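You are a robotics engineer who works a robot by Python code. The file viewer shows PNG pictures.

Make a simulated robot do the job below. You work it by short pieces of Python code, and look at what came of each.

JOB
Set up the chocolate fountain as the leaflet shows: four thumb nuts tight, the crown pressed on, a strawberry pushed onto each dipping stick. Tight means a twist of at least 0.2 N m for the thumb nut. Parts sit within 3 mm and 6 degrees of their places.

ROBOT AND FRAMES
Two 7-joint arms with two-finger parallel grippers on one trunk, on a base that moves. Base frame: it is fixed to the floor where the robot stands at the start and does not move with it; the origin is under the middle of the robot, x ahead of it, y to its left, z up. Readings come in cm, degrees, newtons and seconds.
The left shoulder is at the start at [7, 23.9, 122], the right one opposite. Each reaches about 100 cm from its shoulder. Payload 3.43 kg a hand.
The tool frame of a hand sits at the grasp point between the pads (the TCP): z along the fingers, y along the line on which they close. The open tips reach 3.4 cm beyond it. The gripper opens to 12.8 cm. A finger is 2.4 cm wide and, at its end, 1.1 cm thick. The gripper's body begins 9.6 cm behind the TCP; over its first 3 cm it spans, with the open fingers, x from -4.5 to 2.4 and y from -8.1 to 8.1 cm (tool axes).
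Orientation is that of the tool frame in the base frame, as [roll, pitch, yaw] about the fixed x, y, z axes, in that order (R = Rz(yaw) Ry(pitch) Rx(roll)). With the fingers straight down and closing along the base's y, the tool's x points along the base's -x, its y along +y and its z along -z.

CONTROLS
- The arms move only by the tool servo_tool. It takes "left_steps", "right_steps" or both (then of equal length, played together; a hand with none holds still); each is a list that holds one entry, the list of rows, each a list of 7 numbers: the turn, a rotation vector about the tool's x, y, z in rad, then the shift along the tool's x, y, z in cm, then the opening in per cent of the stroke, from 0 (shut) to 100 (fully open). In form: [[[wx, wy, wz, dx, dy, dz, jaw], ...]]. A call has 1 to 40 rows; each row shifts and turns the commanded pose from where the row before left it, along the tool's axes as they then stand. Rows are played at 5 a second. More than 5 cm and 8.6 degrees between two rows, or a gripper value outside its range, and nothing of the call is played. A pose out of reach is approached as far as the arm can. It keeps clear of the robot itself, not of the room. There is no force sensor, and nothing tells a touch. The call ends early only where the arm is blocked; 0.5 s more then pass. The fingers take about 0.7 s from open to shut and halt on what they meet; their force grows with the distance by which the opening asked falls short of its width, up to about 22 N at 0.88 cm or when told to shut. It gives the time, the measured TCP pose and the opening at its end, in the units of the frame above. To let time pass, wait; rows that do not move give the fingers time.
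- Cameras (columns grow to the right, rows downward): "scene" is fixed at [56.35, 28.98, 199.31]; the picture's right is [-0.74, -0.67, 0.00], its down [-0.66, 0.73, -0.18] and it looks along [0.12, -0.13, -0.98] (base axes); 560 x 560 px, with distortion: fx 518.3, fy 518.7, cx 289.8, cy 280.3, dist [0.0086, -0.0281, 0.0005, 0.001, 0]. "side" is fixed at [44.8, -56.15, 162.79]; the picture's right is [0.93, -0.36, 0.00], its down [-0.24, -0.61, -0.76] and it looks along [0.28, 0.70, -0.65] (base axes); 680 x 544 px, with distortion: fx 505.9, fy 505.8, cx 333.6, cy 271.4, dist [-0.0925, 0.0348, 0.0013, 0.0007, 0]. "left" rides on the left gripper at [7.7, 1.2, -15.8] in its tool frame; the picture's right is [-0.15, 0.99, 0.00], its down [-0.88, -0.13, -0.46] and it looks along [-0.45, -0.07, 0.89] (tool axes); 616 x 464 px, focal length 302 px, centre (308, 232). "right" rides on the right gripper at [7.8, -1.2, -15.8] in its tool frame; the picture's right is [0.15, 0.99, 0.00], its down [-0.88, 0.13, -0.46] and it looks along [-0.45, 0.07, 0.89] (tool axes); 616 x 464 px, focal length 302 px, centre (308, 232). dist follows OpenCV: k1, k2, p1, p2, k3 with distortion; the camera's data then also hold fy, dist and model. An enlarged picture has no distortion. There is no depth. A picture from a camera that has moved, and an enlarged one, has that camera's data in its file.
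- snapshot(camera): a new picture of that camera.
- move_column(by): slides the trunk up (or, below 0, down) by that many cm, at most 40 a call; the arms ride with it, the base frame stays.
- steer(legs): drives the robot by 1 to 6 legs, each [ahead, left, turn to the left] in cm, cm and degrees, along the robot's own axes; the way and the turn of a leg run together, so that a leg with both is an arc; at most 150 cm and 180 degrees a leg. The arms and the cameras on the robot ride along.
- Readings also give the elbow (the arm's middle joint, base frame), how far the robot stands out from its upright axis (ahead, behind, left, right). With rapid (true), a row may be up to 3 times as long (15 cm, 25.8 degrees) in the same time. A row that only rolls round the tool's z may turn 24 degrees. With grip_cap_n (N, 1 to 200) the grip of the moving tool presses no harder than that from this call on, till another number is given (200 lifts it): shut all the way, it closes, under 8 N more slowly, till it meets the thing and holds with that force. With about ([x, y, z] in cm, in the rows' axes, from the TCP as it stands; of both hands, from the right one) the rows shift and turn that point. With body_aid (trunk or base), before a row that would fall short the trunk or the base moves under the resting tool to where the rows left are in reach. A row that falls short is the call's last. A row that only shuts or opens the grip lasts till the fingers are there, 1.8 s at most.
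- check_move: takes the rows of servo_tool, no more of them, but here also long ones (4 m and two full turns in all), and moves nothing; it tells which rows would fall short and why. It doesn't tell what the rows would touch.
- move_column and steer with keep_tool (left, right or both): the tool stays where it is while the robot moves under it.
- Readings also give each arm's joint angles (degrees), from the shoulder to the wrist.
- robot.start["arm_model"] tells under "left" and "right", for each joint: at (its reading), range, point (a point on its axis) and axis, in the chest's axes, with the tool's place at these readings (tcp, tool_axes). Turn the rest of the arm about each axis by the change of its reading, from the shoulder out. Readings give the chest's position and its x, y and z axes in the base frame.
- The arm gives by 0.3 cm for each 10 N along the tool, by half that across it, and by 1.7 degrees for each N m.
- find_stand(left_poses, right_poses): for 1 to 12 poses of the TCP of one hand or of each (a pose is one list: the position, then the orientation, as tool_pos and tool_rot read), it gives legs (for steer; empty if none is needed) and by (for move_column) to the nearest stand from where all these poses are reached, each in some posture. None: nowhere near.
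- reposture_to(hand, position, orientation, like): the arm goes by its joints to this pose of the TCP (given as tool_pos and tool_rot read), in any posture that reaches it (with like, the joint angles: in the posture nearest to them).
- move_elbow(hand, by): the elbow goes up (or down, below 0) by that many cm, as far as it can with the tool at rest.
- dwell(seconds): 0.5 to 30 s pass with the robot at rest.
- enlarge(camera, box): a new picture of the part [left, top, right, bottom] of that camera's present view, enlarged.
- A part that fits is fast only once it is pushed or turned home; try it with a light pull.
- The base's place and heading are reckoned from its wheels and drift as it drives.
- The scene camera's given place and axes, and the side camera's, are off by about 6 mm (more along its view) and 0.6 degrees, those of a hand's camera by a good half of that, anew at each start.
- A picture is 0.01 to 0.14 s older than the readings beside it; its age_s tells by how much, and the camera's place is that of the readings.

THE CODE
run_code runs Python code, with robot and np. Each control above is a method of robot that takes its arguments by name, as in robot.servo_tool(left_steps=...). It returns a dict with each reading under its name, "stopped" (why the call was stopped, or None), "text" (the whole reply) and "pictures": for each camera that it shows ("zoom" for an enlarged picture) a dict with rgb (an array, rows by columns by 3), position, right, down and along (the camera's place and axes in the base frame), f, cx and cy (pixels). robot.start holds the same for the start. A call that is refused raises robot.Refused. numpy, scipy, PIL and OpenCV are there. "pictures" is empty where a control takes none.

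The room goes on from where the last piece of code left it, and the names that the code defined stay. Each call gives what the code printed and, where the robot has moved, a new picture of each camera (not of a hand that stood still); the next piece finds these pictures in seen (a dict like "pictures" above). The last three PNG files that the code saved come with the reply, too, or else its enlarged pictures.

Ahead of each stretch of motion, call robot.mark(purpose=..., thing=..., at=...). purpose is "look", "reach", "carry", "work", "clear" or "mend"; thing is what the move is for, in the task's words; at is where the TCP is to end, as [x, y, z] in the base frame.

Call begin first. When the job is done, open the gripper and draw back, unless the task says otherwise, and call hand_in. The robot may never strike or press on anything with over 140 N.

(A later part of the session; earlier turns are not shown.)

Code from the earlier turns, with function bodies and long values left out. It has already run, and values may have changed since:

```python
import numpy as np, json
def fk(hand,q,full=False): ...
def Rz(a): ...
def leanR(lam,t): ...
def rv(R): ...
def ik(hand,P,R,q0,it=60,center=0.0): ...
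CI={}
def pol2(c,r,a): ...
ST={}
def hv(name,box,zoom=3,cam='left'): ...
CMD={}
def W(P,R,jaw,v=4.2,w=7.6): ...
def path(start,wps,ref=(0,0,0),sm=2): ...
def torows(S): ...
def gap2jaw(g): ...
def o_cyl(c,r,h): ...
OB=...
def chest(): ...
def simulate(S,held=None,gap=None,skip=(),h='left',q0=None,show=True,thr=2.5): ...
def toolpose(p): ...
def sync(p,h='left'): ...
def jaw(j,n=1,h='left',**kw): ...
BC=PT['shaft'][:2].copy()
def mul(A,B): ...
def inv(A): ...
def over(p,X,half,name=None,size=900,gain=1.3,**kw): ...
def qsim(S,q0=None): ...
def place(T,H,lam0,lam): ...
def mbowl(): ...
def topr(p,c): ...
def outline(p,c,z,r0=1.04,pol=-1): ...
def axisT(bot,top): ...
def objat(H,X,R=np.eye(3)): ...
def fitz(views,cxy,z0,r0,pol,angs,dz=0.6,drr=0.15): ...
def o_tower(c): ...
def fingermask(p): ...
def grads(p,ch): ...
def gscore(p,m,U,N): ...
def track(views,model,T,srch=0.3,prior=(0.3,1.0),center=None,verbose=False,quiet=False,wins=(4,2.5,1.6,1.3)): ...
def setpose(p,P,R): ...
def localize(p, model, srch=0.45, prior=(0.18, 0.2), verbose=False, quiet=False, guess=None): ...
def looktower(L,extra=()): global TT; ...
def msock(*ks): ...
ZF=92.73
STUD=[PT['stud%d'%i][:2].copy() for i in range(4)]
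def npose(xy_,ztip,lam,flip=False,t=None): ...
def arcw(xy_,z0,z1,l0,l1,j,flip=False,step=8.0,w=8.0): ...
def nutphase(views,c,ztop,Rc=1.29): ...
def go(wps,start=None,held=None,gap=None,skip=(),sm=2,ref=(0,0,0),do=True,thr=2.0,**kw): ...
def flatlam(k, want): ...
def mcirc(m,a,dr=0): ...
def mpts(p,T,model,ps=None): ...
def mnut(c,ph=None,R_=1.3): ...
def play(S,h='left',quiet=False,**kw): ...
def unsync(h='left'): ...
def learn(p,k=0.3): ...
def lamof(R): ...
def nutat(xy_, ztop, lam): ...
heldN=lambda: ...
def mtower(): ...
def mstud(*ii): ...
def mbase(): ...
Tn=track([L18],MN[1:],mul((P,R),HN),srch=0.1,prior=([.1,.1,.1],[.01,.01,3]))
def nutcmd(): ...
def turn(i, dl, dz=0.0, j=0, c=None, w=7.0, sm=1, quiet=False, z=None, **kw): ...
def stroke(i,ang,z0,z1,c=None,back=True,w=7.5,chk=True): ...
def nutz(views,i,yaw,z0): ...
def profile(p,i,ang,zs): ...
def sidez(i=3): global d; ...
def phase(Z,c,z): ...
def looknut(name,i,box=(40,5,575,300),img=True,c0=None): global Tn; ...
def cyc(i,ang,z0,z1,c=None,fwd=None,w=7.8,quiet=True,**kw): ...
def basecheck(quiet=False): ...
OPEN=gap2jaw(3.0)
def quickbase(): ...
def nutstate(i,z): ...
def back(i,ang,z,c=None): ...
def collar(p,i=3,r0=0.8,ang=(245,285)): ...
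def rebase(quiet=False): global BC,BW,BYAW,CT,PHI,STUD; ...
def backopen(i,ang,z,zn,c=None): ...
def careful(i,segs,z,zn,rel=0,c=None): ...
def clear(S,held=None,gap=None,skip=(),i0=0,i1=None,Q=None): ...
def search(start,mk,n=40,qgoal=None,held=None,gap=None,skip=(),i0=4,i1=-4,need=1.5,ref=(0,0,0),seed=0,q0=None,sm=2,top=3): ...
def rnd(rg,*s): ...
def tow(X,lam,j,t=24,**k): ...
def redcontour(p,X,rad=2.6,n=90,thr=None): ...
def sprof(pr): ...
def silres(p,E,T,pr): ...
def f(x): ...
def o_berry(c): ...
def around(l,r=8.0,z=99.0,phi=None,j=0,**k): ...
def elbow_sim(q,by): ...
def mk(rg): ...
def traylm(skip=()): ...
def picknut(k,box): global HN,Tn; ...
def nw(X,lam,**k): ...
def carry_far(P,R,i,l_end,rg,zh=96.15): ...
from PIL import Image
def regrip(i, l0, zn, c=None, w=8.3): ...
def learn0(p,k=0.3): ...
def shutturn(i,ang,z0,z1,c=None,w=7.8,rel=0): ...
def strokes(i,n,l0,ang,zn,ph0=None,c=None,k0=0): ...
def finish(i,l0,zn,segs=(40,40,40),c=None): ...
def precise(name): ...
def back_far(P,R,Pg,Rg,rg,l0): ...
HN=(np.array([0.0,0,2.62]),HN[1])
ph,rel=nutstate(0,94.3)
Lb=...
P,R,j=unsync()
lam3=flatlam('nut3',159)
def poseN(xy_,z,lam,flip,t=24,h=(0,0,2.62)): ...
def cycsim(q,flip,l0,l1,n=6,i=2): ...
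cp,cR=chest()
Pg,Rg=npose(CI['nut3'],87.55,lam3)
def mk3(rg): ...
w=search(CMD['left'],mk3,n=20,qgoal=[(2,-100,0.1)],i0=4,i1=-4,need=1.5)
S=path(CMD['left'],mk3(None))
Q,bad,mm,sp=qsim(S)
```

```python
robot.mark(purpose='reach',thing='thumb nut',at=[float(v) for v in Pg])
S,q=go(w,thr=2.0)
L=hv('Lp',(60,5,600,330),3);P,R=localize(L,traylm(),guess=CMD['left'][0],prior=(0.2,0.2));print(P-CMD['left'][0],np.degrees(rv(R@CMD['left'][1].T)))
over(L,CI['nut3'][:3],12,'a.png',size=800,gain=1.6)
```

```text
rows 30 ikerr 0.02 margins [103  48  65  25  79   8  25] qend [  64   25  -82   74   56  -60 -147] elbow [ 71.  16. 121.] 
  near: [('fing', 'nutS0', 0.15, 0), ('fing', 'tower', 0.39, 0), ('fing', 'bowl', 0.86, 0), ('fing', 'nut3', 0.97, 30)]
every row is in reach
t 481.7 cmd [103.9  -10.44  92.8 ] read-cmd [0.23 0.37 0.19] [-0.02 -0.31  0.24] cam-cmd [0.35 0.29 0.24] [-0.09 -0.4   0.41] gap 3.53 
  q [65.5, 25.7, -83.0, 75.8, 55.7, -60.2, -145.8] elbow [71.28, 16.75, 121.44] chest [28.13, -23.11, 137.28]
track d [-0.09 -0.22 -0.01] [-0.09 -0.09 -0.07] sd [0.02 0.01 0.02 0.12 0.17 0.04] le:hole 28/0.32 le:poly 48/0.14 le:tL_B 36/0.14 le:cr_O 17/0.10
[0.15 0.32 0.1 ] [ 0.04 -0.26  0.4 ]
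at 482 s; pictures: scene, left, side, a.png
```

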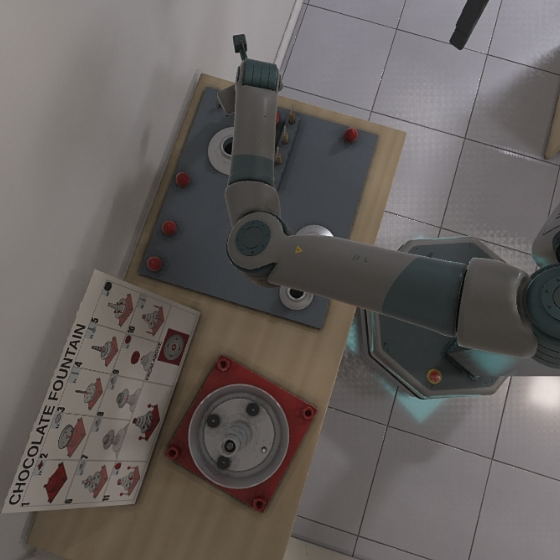

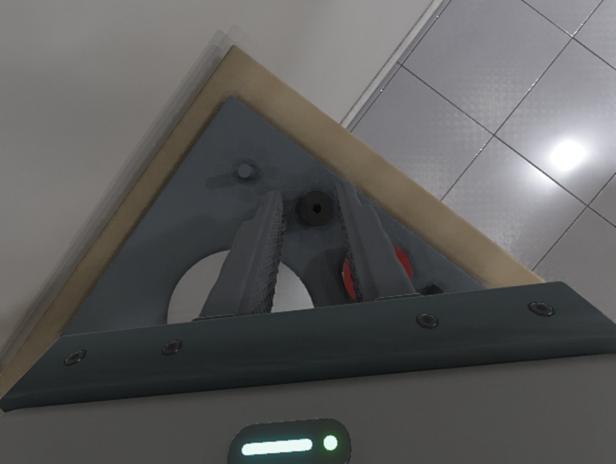

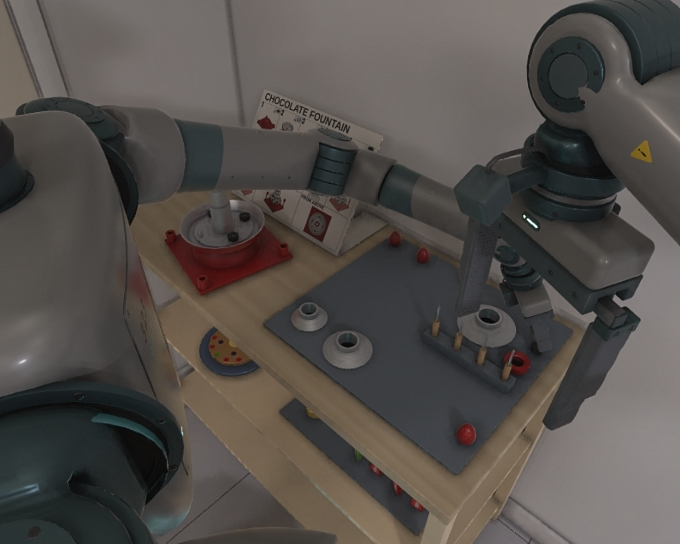

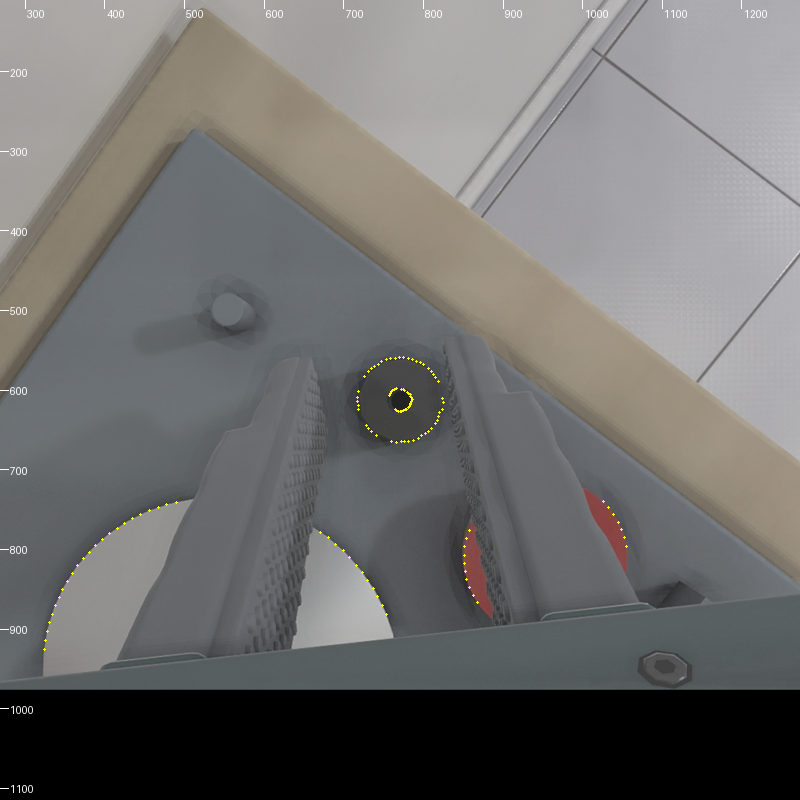

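```python
picknut('nut3',(60,5,600,330));print(ST['left_joint angles'])
P,R,j=unsync()
def carry_near(P,R,l_end,rg,zh=96.15):
    a=rnd(rg,4,4,1.5,12,3,3,10,3);X0=P+R@HN[0];l0=lamof(R)
    w=[nw(X0+[0,0,3.5],l0,v=2.2),nw(X0+[-3,2.5,9],l0+8),nw(np.array([92,6,100]),180),nw(np.array([76,21,99.5])+a[:3],210+a[3]),nw(np.array([60,32.5+a[7]*0.3,99])+np.r_[a[4],0,0],240+a[6]),nw(np.r_[pol2(BC,8.5,240),98.8],l_end+14)]
    w+=[nw(np.r_[STUD[2],zh+1.8],l_end+3,v=2.5),nw(np.r_[STUD[2],zh],l_end,v=0.9)]
    return w
w=search(CMD['left'],lambda rg:carry_near(P,R,222,rg),n=25,held=heldN(),gap=2.5,i0=4,i1=-4,need=1.5,ref=HN[0])
S,q=go(w,do=False,held=heldN(),gap=2.5,ref=HN[0])
Pt,Rt=poseN(STUD[2],94.5,252,False);q1=qsim([(*poseN(STUD[2],94.5,l,False),0) for l in np.linspace(222,252,6)],q)[0][-1]
for a in cycsim(q1,False,252,132,n=12): print(*a)
```

```text
track d [-0.09 -0.22 -0.01] [-0.07 -0.06 -0.06] sd [0.01 0.01 0.02 0.09 0.13 0.04] le:hole 25/0.25 le:poly 46/0.15 le:tL_B 36/0.17 le:cr_O 19/0.10
actual-raw [0.14 0.32 0.11] [ 0.02 -0.3   0.39]
track d [-0.  0. -0.] [0.   0.   0.01] sd [0.   0.   0.02 0.01 0.01 1.06] le:poly 46/0.08
[104.89 -10.82  88.34] tilt [ 0. -0.] yaw 24.01
sync [0.14 0.32 0.11] [ 0.02 -0.3   0.39]
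rows 6 ikerr 0.00 margins [105  47  64  69 108  55  24] qend [  64   24  -83   72   56  -58 -148] elbow [ 71.  16. 120.] 
  near: [('fing', 'nut3', 0.16, 6), ('fing', 'tray', 0.44, 6)]
gap 2.43 None
track d [-0.03 -0.1   0.06] [-0.02  0.01 -0.04] sd [0.01 0.01 0.02 0.1  0.12 0.05] le:tL_B 33/0.15 le:cr_O 14/0.09
actual-raw [ 0.05  0.21 -0.01] [-0.06 -0.05  0.1 ]
track d [0.01 0.07 0.03] [ 0.   -0.    0.12] sd [0.01 0.01 0.05 0.01 0.01 1.  ] le:poly 29/0.08
[104.9  -10.74  88.37] tilt [ 0. -0.] yaw 24.12
nut top in tool [ 0.03 -0.01  2.61]
[64.1, 24.7, -83.4, 73.6, 55.4, -58.3, -147.0]
cost 17.4 rows 27 [  40  115 -100  129   20  -33  -76] [102  31  47   3 108  28  24] [2 6 4 7 5 8 8] (np.float64(2.232523221455058), 'tower', 23)
rows 27 ikerr 0.01 margins [102  31  47   3 108  28  24] qend [  40  115 -100  129   20  -33  -76] elbow [ 24.  41. 149.] 
  near: [('held', 'tray', 0.02, 0), ('fing', 'tray', 0.39, 0), ('held', 'stud2', 0.62, 27), ('fing', 'tower', 1.24, 25), ('fing', 'stud2', 1.34, 27), ('fing', 'crown', 1.44, 0), ('fing', 'bowl', 1.79, 27), ('held', 'tower', 1.83, 27), ('body', 'stick4', 1.98, 0)]
every row is in reach
[  47  108 -101  130   32  -54  -55] [  29  111  -94  101  -20   29 -116] 0.0 [ 95  32  43  14 132  61  56] [2 1 2 3 4 6 5] 2.0
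[  49  108 -102  130   32  -54  -56] [  28  111  -93  101  -19   29 -117] 0.0 [ 94  32  42  14 132  60  55] [2 1 2 3 4 6 5] 2.0
[  51  109 -103  130   32  -55  -57] [  26  111  -92  101  -17   28 -119] 0.0 [ 92  32  40  14 131  60  53] [3 1 2 3 4 6 6] 2.0
[  54  109 -105  130   33  -55  -58] [  24  111  -90  101  -14   28 -121] 0.0 [ 90  32  38  14 131  59  51] [3 1 2 3 4 6 6] 2.0
[  57  109 -108  130   33  -56  -60] [  21  111  -89  101  -11   28 -124] 0.0 [ 87  31  36  14 130  58  48] [4 2 2 3 4 7 6] 2.0
[  62  110 -111  130   34  -57  -62] [  17  111  -86  101   -6   27 -128] 0.0 [ 83  31  32  14 129  56  44] [5 2 3 3 5 7 7] 2.0
[  68  111 -115  130   35  -59  -64] [  12  111  -84  101    0   27 -133] 0.0 [ 78  30  27  14 128  54  39] [7 2 4 3 5 7 7] 2.0
[  76  112 -120  130   36  -61  -68] [   5  111  -80  101    7   28 -139] 0.0 [ 71  28  22  14 126  51  33] [9 2 5 3 5 8 8] 3.0
[  85  114 -125  130   37  -64  -73] [  -4  112  -76  101   17   28 -148] 0.01 [ 62  25  17  14 113  46  24] [14  2  8  3  6 10  8] 3.0
[  96  118 -130  130   38  -69  -79] [ -14  113  -70  101   29   30 -158] 0.01 [52 22 14 14 96 42  6] [27  4 14  3 10 14 11] 5.0
[ 105  122 -133  130   38  -73  -85] [ -17  114  -69  101   32   31 -160] 0.01 [49 22 14 14 90 42  0] [36  4 19  3 12 19 13] 8.0
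[ 105  122 -133  130   38  -73  -86] [ -15  113  -70  101   30   31 -158] 0.01 [51 22 14 14 95 42  5] [28  5 15  3 11 15 12] 5.0
at 484 s; pictures: scene, left, side, a.png
```

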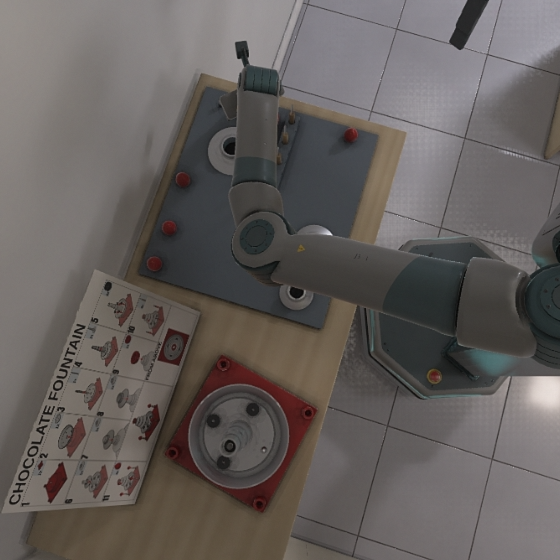

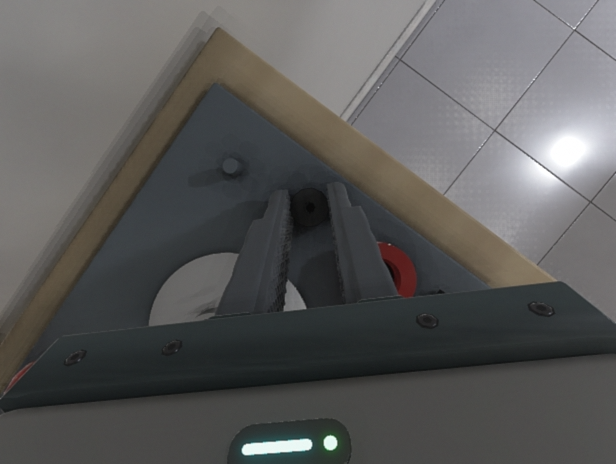

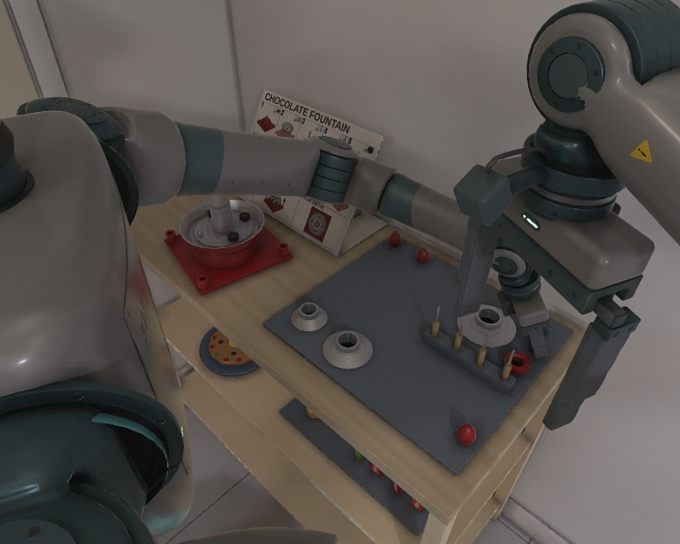

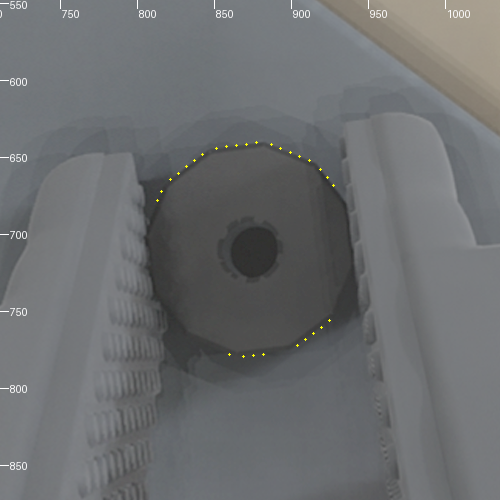

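```python
def carry_near(P,R,l_end,rg,zh=96.15):
    a=rnd(rg,3,3,0.7,12,2,1,15,10);X0=P+R@HN[0];l0=lamof(R)
    w=[nw(X0+[0,0,3.5],l0,v=2.2),nw(X0+[-3,2.5,9],l0+8),nw(np.array([92,7,100]),178),nw(np.array([77,24,99])+a[:3],200+a[3]),nw(np.array([61,35+a[5],98.6])+np.r_[a[4],0,0],232+a[6]),nw(np.r_[pol2(BC,8.0,240),98.5],l_end+8+a[7])]
    w+=[nw(np.r_[STUD[2],zh+1.8],l_end+2,v=2.5),nw(np.r_[STUD[2],zh],l_end,v=0.9)]
    return w
w=search(CMD['left'],lambda rg:carry_near(P,R,205,rg),n=30,held=heldN(),gap=2.5,i0=4,i1=-4,need=1.5,ref=HN[0])
S,q=go(w,do=False,held=heldN(),gap=2.5,ref=HN[0])
q1=qsim([(*poseN(STUD[2],94.5,l,False),0) for l in np.linspace(205,252,8)],q)[0][-1]
for a in cycsim(q1,False,252,132,n=12)[::3]: print(*a)
Image.new('RGB',(8,8)).save('a.png')
```

```text
cost 14.0 rows 27 [  42  117 -103  125   20  -21  -93] [102  28  44   6 108  41  24] [ 2  6  5  7  6 11  7] (np.float64(2.34382859749388), 'tower', 23)
rows 27 ikerr 0.01 margins [102  28  44   6 108  41  24] qend [  42  117 -103  125   20  -21  -93] elbow [ 23.  40. 149.] 
  near: [('held', 'tray', 0.02, 0), ('fing', 'tray', 0.39, 0), ('held', 'stud2', 0.62, 27), ('fing', 'stud2', 1.36, 27), ('fing', 'crown', 1.44, 0), ('held', 'tower', 1.83, 27), ('fing', 'tower', 1.86, 25), ('body', 'stick4', 1.98, 0)]
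every row is in reach
[  57  109 -107  130   33  -56  -59] [  21  111  -89  101  -11   28 -123] 0.0 [ 87  32  36  14 130  58  49] [4 2 2 3 4 7 6] 2.0
[  74  112 -119  130   36  -61  -67] [   6  111  -81  101    6   27 -138] 0.0 [ 72  28  23  14 127  52  34] [9 2 5 3 5 8 7] 3.0
[ 105  122 -133  130   38  -73  -85] [ -15  113  -70  101   30   31 -158] 0.01 [51 22 14 14 95 42  5] [28  5 15  3 10 15 12] 5.0
[ 105  122 -133  130   38  -73  -85] [ -17  114  -69  101   32   31 -160] 0.01 [49 22 14 14 90 42  0] [37  4 20  3 12 19 13] 8.0
at 484 s; pictures: scene, side, a.png
```

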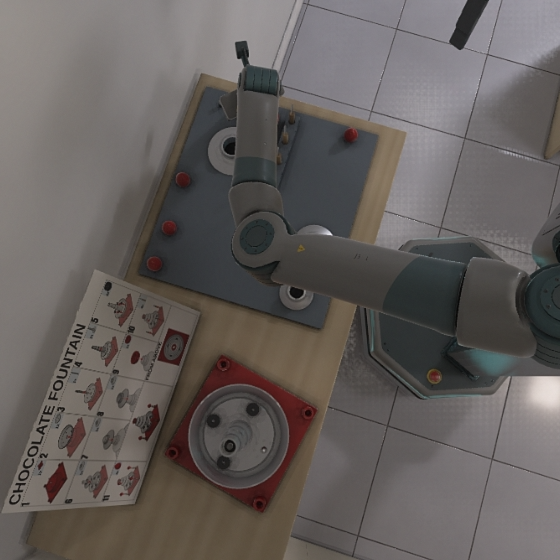

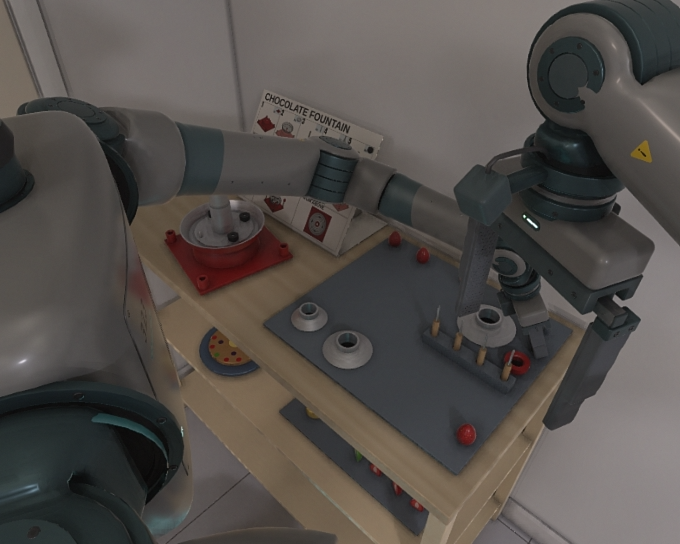

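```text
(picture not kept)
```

```python
robot.mark(purpose='carry',thing='thumb nut',at=[float(v) for v in w[-1]['P']])
play(S);L=looknut('L44',2)
```

```text
t 490.5 cmd [48.62 42.46 98.52] read-cmd [0.15 0.19 0.07] [ 0.31 -0.01  0.08] cam-cmd [0.39 0.25 0.23] [ 0.29 -0.06  0.05] gap 2.43 
  q [43.1, 118.3, -102.6, 126.6, 23.6, -21.8, -96.8] elbow [21.84, 40.1, 148.87] chest [27.79, -22.71, 136.52]
tool-cmd [0.05 0.02 0.13] [ 0.2   0.06 -0.15] lam 205.3 gap 2.43
nut [49.65 42.95 96.23] off [0.05 0.03] phase 10.1 flat vs pads -0.3 in tool [ 0.01 -0.01  2.66]
at 490 s; pictures: scene, left, side, a.png
```

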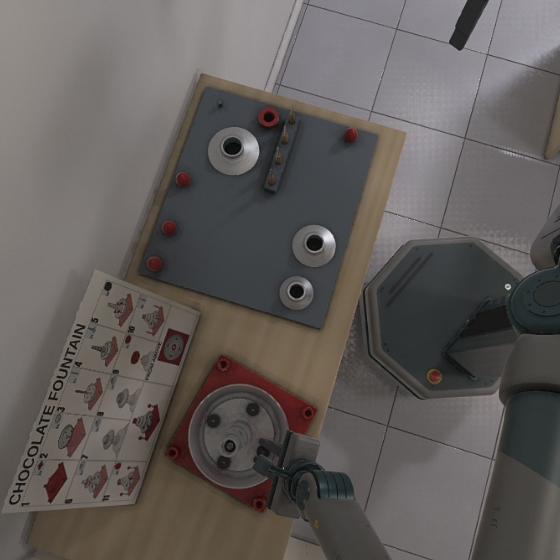

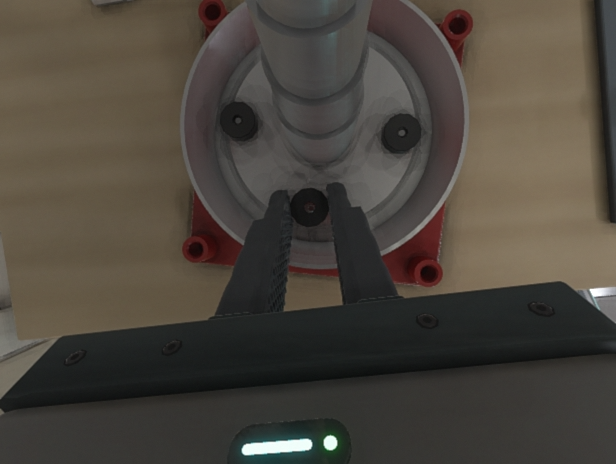

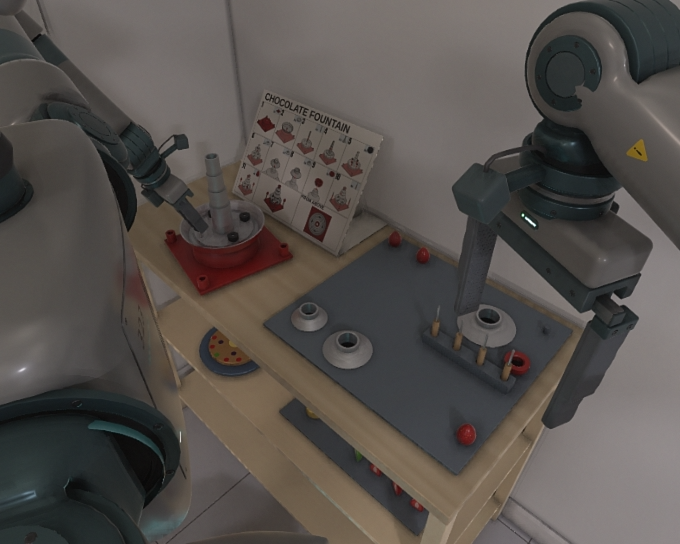

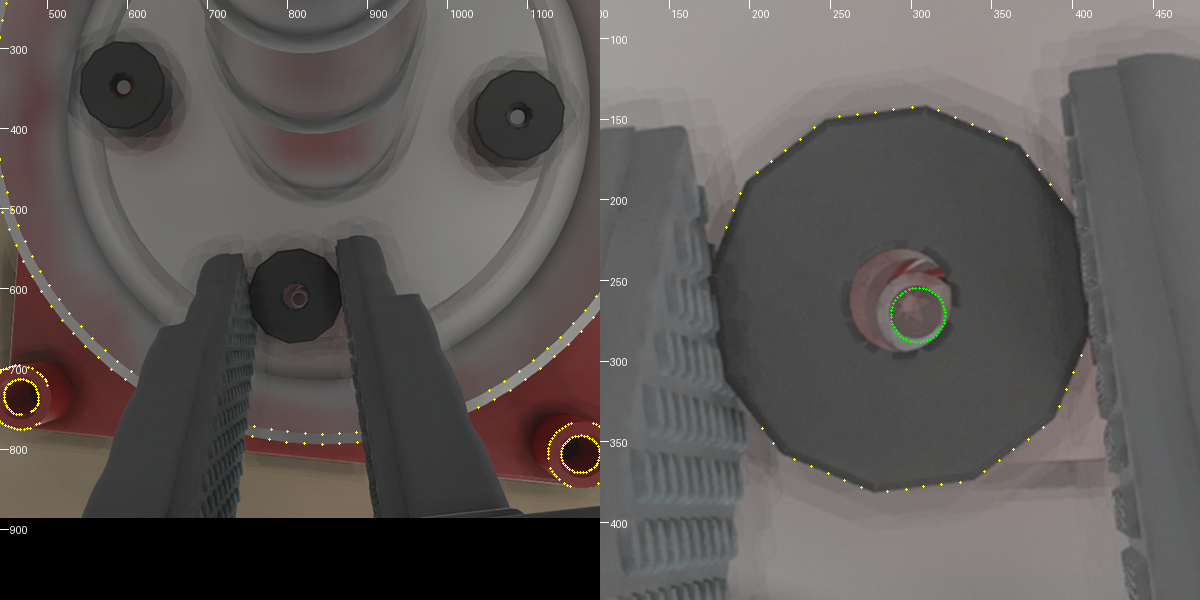

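```python
learn(L);sync(L);HN=mul(inv(toolpose(L)),Tn);print(HN[0])
S=turn(2,252.3-lamof(CMD['left'][1]),z=94.6,w=5.2);simulate(S,thr=0.8,skip=('stud2',))
robot.mark(purpose='carry',thing='thumb nut',at=[float(v) for v in S[-1][0]])
play(S);L=looknut('L45',2)
```

```text
actual-raw [0.05 0.02 0.13] [ 0.2   0.06 -0.15]
sync [0.05 0.02 0.13] [ 0.2   0.06 -0.15]
[ 0.01 -0.01  2.66]
rows 11 ikerr 0.01 margins [108  29  41  12 129  57  75] qend [  57  110 -106  132   35  -58  -60] elbow [ 24.  43. 142.] 
  near: [('fing', 'tower', 0.71, 11)]
t 493.0 cmd [49.27 41.88 97.03] read-cmd [ 0.12 -0.03  0.05] [ 0.23 -0.3  -0.37] cam-cmd [0.23 0.02 0.23] [ 0.22 -0.33 -0.45] gap 2.45 
  q [56.1, 110.5, -105.5, 132.0, 33.8, -56.7, -60.2] elbow [23.77, 42.2, 142.57] chest [27.79, -22.89, 136.39]
tool-cmd [-0.03 -0.03  0.11] [ 0.12 -0.18 -0.85] lam 251.2 gap 2.45
nut [49.62 42.95 94.72] off [0.02 0.03] phase 23.4 flat vs pads -2.8 in tool [0.07 0.   2.68]
at 493 s; pictures: scene, left, side, a.png
```

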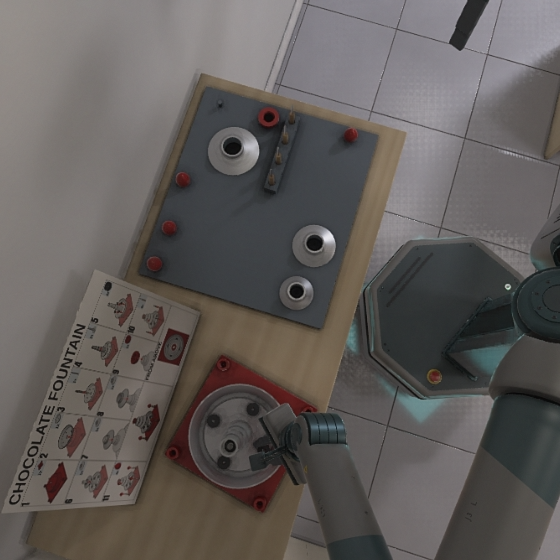

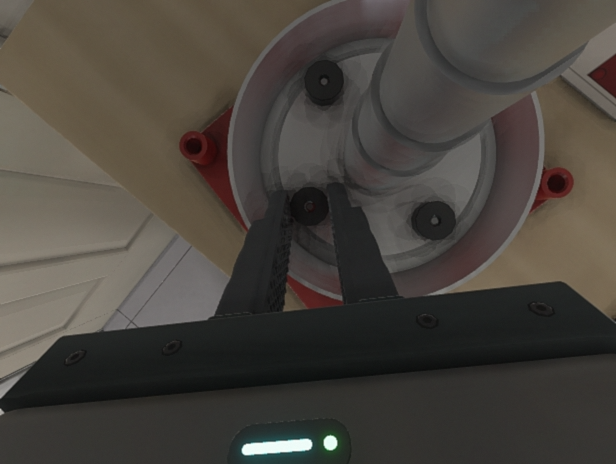

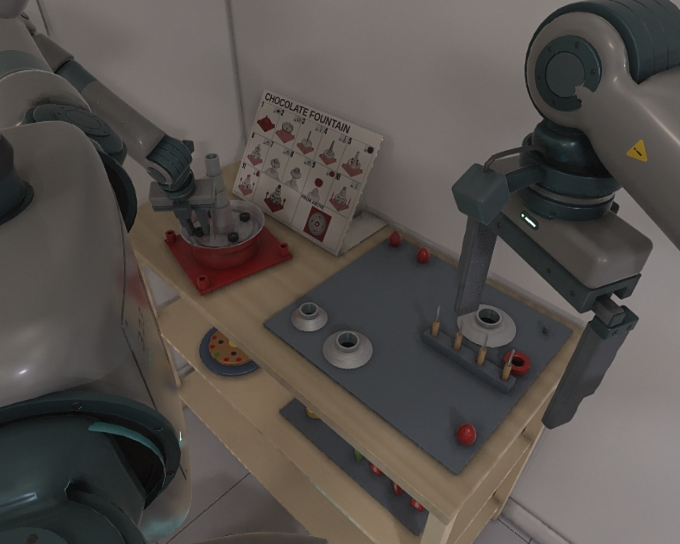

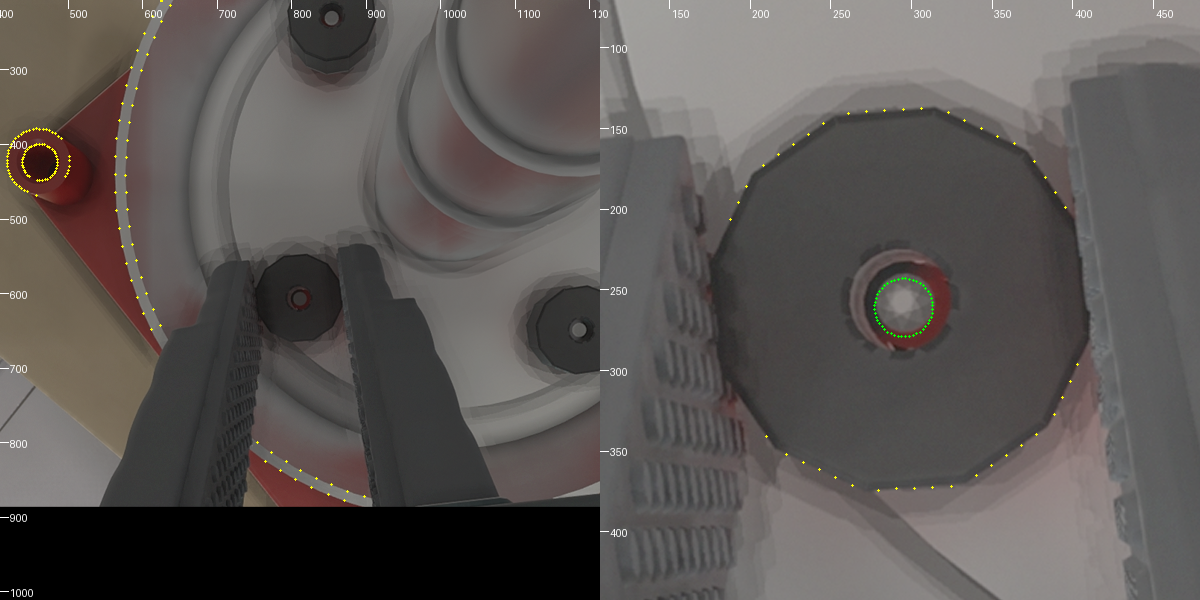

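```python
S=turn(2,-120,z=94.57,w=7.5);print(robot.check_move(left_steps=[torows(S)])['text'])
robot.mark(purpose='work',thing='thumb nut',at=[float(v) for v in S[-1][0]])
t0=ST['time'];play(S,quiet=True);print(1,end='');ph0,rel=nutstate(2,94.68);print(ST['left_joint angles'],ST['left_elbow'],ST['time']-t0)
HN=(np.array([0.0,0,2.62]),HN[1]);zn=94.68
def onestroke(i,k,lref):
    global ph0,zn
    l0=lref+((ph0+15-lref+15)%30-15);t0=ST['time']
    ph,rel=regrip(i,l0,zn);qa=ST['left_joint angles']
    if abs((ph-ph0+15)%30-15)>4: print('dragged');return False
    shutturn(i,120.4,zn,zn-0.038,rel=rel if abs(rel)<6 else 0);zn-=0.0333
    print(k,end='');ph0,rel=nutstate(i,zn);print('    ',qa,ST['left_joint angles'],ST['left_elbow'],round(ST['time']-t0,1))
    return abs(rel)<3.5
if abs(rel)<4: onestroke(2,2,252.5)
print(quickbase());L=looknut('L46',2)
```

```text
every row is in reach
1  lam 132.5 gap 2.46 nut z 94.68 off [0.02 0.03] phase 25.3 rel -2.3 err [-0.03  0.07  0.1 ] [-0.12 -0.    0.4 ] intool [ 0.08 -0.01  2.68]
[20.0, 112.2, -88.0, 102.6, -9.8, 27.3, -124.0] [29.83, 42.0, 149.03] 3.6999999999999886
  lam 249.8 gap 2.96 nut z 94.69 off [0.02 0.03] phase 27.9 rel 3.1 err [ 0.18 -0.14 -0.12] [-0.23 -0.03 -0.25] intool [ 0.15 -0.22  2.54]
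2  lam 132.4 gap 2.45 nut z 94.66 off [0.02 0.03] phase 28.9 rel 1.5 err [-0.06  0.1  -0.05] [-0.16  0.01  0.22] intool [ 0.12 -0.01  2.6 ]
     [59.7, 110.4, -108.7, 131.4, 33.6, -56.4, -62.6] [17.7, 112.3, -87.0, 102.7, -6.4, 27.1, -127.1] [30.6, 41.8, 149.19] 8.5
(array([-0.08, -0.05]), np.float64(0.46853355790416523))
tool-cmd [-0.06  0.1  -0.05] [-0.16  0.01  0.22] lam 132.4 gap 2.45
nut [49.61 42.95 94.66] off [0.02 0.03] phase 28.9 flat vs pads 1.5 in tool [ 0.12 -0.01  2.6 ]
at 505 s; pictures: scene, left, side, a.png
```

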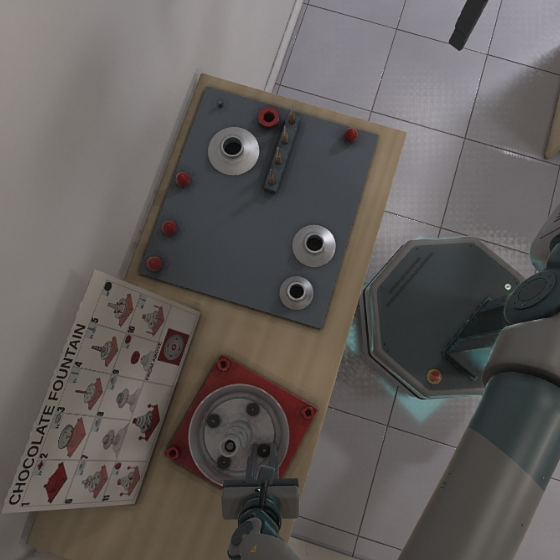

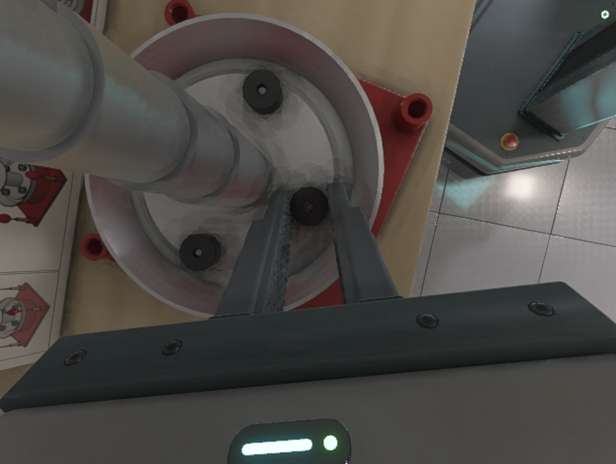

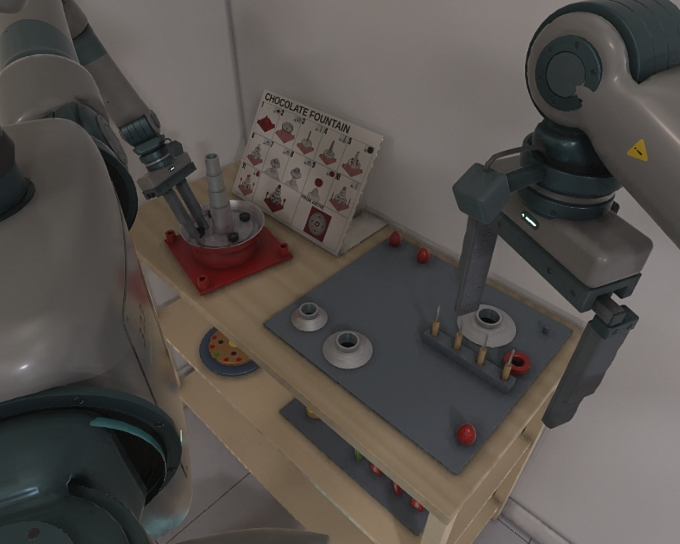

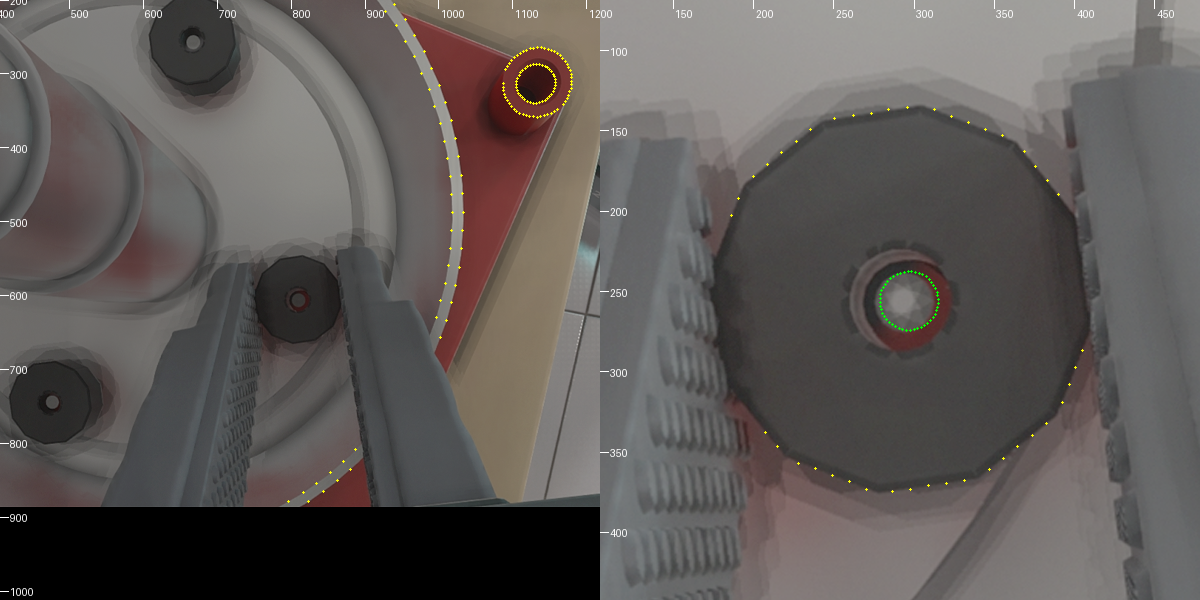

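```python
qn=np.array(ST['left_joint angles'],float)
q252=qsim([(*poseN(STUD[2],94.5,l,False),0) for l in np.linspace(132,252,16)],qn)[0][-1];print(q252.round())
for by in (0,2,3,4,5,6):
    q=elbow_sim(q252,by) if by else q252;o=cycsim(q,False,252,132,n=11)
    print(by,q.round(),[int(a[0][0]) for a in o],max(a[4].max() for a in o))
# does a slightly different range hold still by itself?
for l0,l1 in ((255,135),(249,129),(252,142),(242,132)):
    q=qsim([(*poseN(STUD[2],94.5,l,False),0) for l in np.linspace(132,l0,16)],qn)[0][-1];o=cycsim(q,False,l0,l1,n=11)
    print(l0,l1,[int(a[0][0]) for a in o],max(a[4].max() for a in o))
Image.new('RGB',(8,8)).save('a.png')
```

```text
[  64.  110. -111.  131.   35.  -59.  -63.]
0 [  64.  110. -111.  131.   35.  -59.  -63.] [64, 70, 79, 89, 100, 103, 103, 103, 103, 103, 103] 36
2 [  51.  109. -103.  131.   33.  -56.  -58.] [51, 55, 59, 65, 72, 80, 91, 102, 103, 103, 103] 36
3 [ 44. 109. -98. 131.  32. -54. -55.] [44, 46, 48, 50, 53, 57, 61, 68, 75, 85, 96] 31
4 [ 37. 109. -92. 131.  31. -53. -52.] [37, 36, 35, 33, 31, 27, 23, 18, 10, -1, -14] 37
5 [ 29. 109. -87. 131.  30. -51. -48.] [29, 25, 21, 14, 5, -7, -19, 103, 103, 103, 103] 41
6 [ 20. 109. -81. 131.  28. -49. -44.] [20, 13, 4, -8, -19, 103, 103, 103, 103, 103, 103] 36
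255 135 [64, 71, 80, 90, 102, 104, 104, 104, 104, 104, 104] 33
249 129 [63, 70, 78, 88, 99, 103, 104, 104, 105, 105, 105] 32
252 142 [64, 70, 77, 86, 96, 103, 103, 103, 103, 103, 103] 27
242 132 [61, 67, 74, 82, 91, 100, 100, 100, 100, 100, 100] 31
at 505 s; pictures: a.png
```

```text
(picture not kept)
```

```python
ok=onestroke(2,3,252.5) and onestroke(2,4,252.5)
if ok:
    l0=252.5+((ph0+15-252.5+15)%30-15);ph,rel=regrip(2,l0,zn);q=np.array(ST['left_joint angles'],float);print(q,ST['left_elbow'])
    for by in np.arange(2,9,0.5): print(by,elbow_sim(q,by).round())
print(quickbase());Image.new('RGB',(8,8)).save('a.png')
```

```text
lam 253.1 gap 2.94 nut z 94.65 off [0.02 0.03] phase 28.6 rel 0.5 err [-0.1   0.    0.02] [-0.21 -0.25 -0.1 ] intool [0.06 0.1  2.66]
3  lam 133.0 gap 2.43 nut z 94.62 off [0.02 0.03] phase 27.7 rel -0.3 err [0.   0.04 0.04] [ 0.39  0.34 -0.23] intool [ 0.03 -0.01  2.65]
     [61.8, 110.7, -109.3, 131.6, 35.3, -58.8, -60.7] [14.1, 112.7, -84.6, 103.4, -4.0, 26.0, -128.6] [31.24, 41.56, 149.62] 8.4
  lam 253.2 gap 3.04 nut z 94.60 off [0.02 0.02] phase 27.6 rel -0.6 err [ 0.13 -0.13 -0.03] [ 0.36  0.12 -0.05] intool [ 0.1  -0.14  2.65]
4  lam 131.6 gap 2.45 nut z 94.59 off [0.02 0.03] phase 27.4 rel 0.9 err [-0.03  0.09 -0.01] [-0.35  0.15  0.18] intool [ 0.07 -0.01  2.63]
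     [64.5, 110.7, -110.9, 131.9, 35.3, -60.0, -62.6] [13.4, 112.1, -84.5, 102.3, -2.3, 27.5, -130.7] [31.56, 41.69, 149.67] 8.6
  lam 252.8 gap 3.05 nut z 94.59 off [0.02 0.02] phase 27.2 rel -0.6 err [0.07 0.12 0.08] [ 0.11  0.2  -0.14] intool [-0.13 -0.01  2.64]
[  67.3  111.4 -112.7  131.4   36.1  -60.1  -64.9] [22.01, 41.99, 140.4]
2.0 [  56.  110. -105.  131.   35.  -57.  -60.]
2.5 [  53.  110. -103.  131.   34.  -56.  -59.]
3.0 [  50.  110. -101.  131.   34.  -56.  -57.]
3.5 [ 47. 109. -99. 131.  33. -55. -56.]
4.0 [ 43. 109. -96. 131.  33. -54. -54.]
4.5 [ 40. 109. -94. 131.  32. -53. -53.]
5.0 [ 35. 109. -91. 131.  31. -52. -51.]
5.5 [ 32. 109. -88. 131.  31. -52. -50.]
6.0 [ 28. 109. -86. 131.  30. -51. -48.]
6.5 [ 24. 109. -83. 131.  29. -50. -46.]
7.0 [ 20. 109. -80. 131.  28. -49. -44.]
7.5 [ 15. 110. -77. 131.  27. -48. -42.]
8.0 [ 10. 110. -74. 131.  26. -48. -39.]
8.5 [  6. 111. -71. 131.  25. -47. -37.]
(array([-0.08, -0.05]), np.float64(0.44340690452310744))
at 526 s; pictures: scene, left, side, a.png
```

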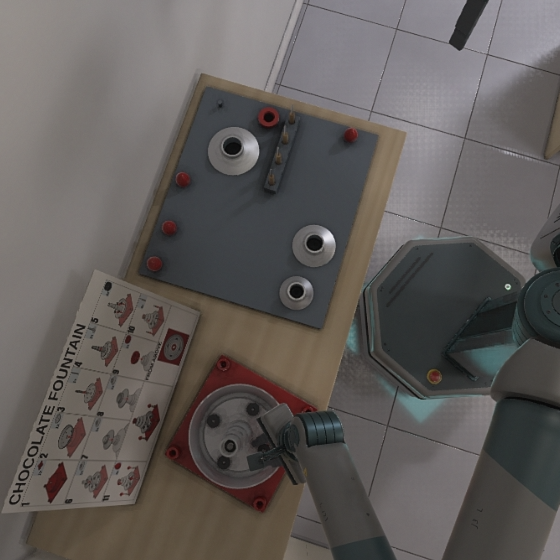

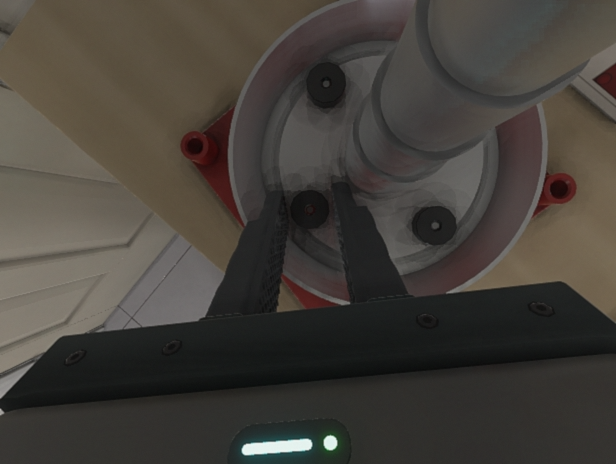

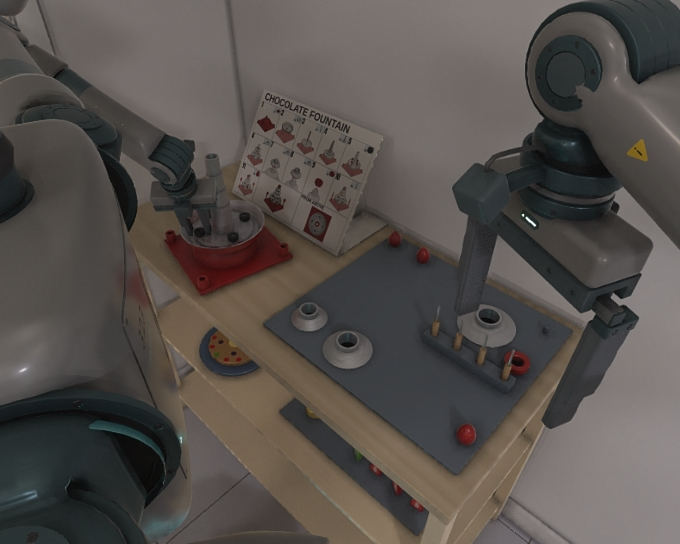

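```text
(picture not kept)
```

```python
first=True
for k in range(5,13):
    if not first:
        l0=252.5+((ph0+15-252.5+15)%30-15);ph,rel=regrip(2,l0,zn)
        if abs((ph-ph0+15)%30-15)>4: print('dragged');break
    first=False;qa=ST['left_joint angles']
    if qa[0]>82: print('J1',qa);break
    shutturn(2,120.2,zn,zn-0.038,rel=rel if abs(rel)<6 else 0);zn-=0.0333
    print(k,end='');ph0,rel=nutstate(2,zn);print('    ',qa,ST['left_joint angles'],ST['left_elbow'],ST['time'])
    if abs(rel)>3.5: print('lag');break
print(k,zn,quickbase());L=looknut('L47',2)
```

```text
5  lam 131.5 gap 2.44 nut z 94.55 off [0.02 0.03] phase 26.9 rel 0.4 err [ 0.06 -0.02  0.02] [-0.64 -0.2   0.1 ] intool [-0.09 -0.01  2.6 ]
     [67.3, 111.4, -112.7, 131.4, 36.1, -60.1, -64.9] [11.9, 112.3, -83.8, 102.2, 0.4, 27.9, -133.3] [32.32, 41.77, 149.33] 530.5
  lam 251.8 gap 3.03 nut z 94.55 off [0.02 0.02] phase 26.8 rel -0.0 err [-0.05  0.03  0.03] [ 0.16 -0.17  0.22] intool [-0.01  0.07  2.65]
6  lam 130.7 gap 2.43 nut z 94.51 off [0.02 0.03] phase 26.5 rel 0.8 err [0.01 0.06 0.04] [-0.38  0.12 -0.09] intool [ 0.   -0.    2.66]
     [71.3, 112.2, -115.7, 131.6, 35.7, -60.8, -66.3] [7.5, 112.4, -81.2, 102.1, 3.9, 27.9, -136.5] [33.17, 41.92, 150.04] 539.6
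  lam 251.1 gap 3.02 nut z 94.52 off [0.02 0.02] phase 26.7 rel 0.7 err [ 0.13 -0.01  0.04] [ 0.07 -0.21 -0.04] intool [-0.03 -0.12  2.65]
7  lam 130.6 gap 2.45 nut z 94.49 off [0.02 0.03] phase 26.7 rel 1.1 err [0.03 0.04 0.  ] [-0.57  0.14  0.09] intool [-0.01 -0.01  2.61]
     [76.3, 113.1, -118.7, 131.5, 36.3, -61.9, -69.3] [3.3, 112.6, -79.1, 101.9, 9.1, 28.4, -140.9] [34.19, 41.54, 150.32] 548.2
  lam 252.1 gap 3.00 nut z 94.49 off [0.02 0.02] phase 26.5 rel -0.5 err [ 0.12 -0.06  0.02] [-0.17  0.15  0.18] intool [ 0.05 -0.12  2.65]
8  lam 130.7 gap 2.44 nut z 94.45 off [0.02 0.03] phase 26.0 rel 0.3 err [ 0.04  0.01 -0.01] [-0.45 -0.    0.05] intool [-0.04 -0.01  2.59]
     [79.8, 113.9, -120.2, 131.5, 37.6, -63.7, -71.3] [0.6, 112.5, -77.8, 101.8, 12.6, 28.5, -144.2] [34.85, 41.5, 150.09] 556.8
  lam 251.6 gap 3.04 nut z 94.45 off [0.02 0.02] phase 26.1 rel -0.5 err [-0.1   0.13 -0.09] [0.07 0.26 0.02] intool [-0.02  0.16  2.51]
J1 [84.4, 115.5, -123.0, 131.4, 37.6, -64.8, -74.7]
9 94.44690000000003 (array([-0.08, -0.05]), np.float64(0.4508895059890638))
tool-cmd [-0.    0.01  0.  ] [-0.04 -0.01 -0.01] lam 251.5 gap 3.04
nut [49.61 42.95 94.45] off [0.02 0.03] phase 26.1 flat vs pads -0.4 in tool [-0.02  0.16  2.51]
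at 561 s; pictures: scene, side, a.png
```

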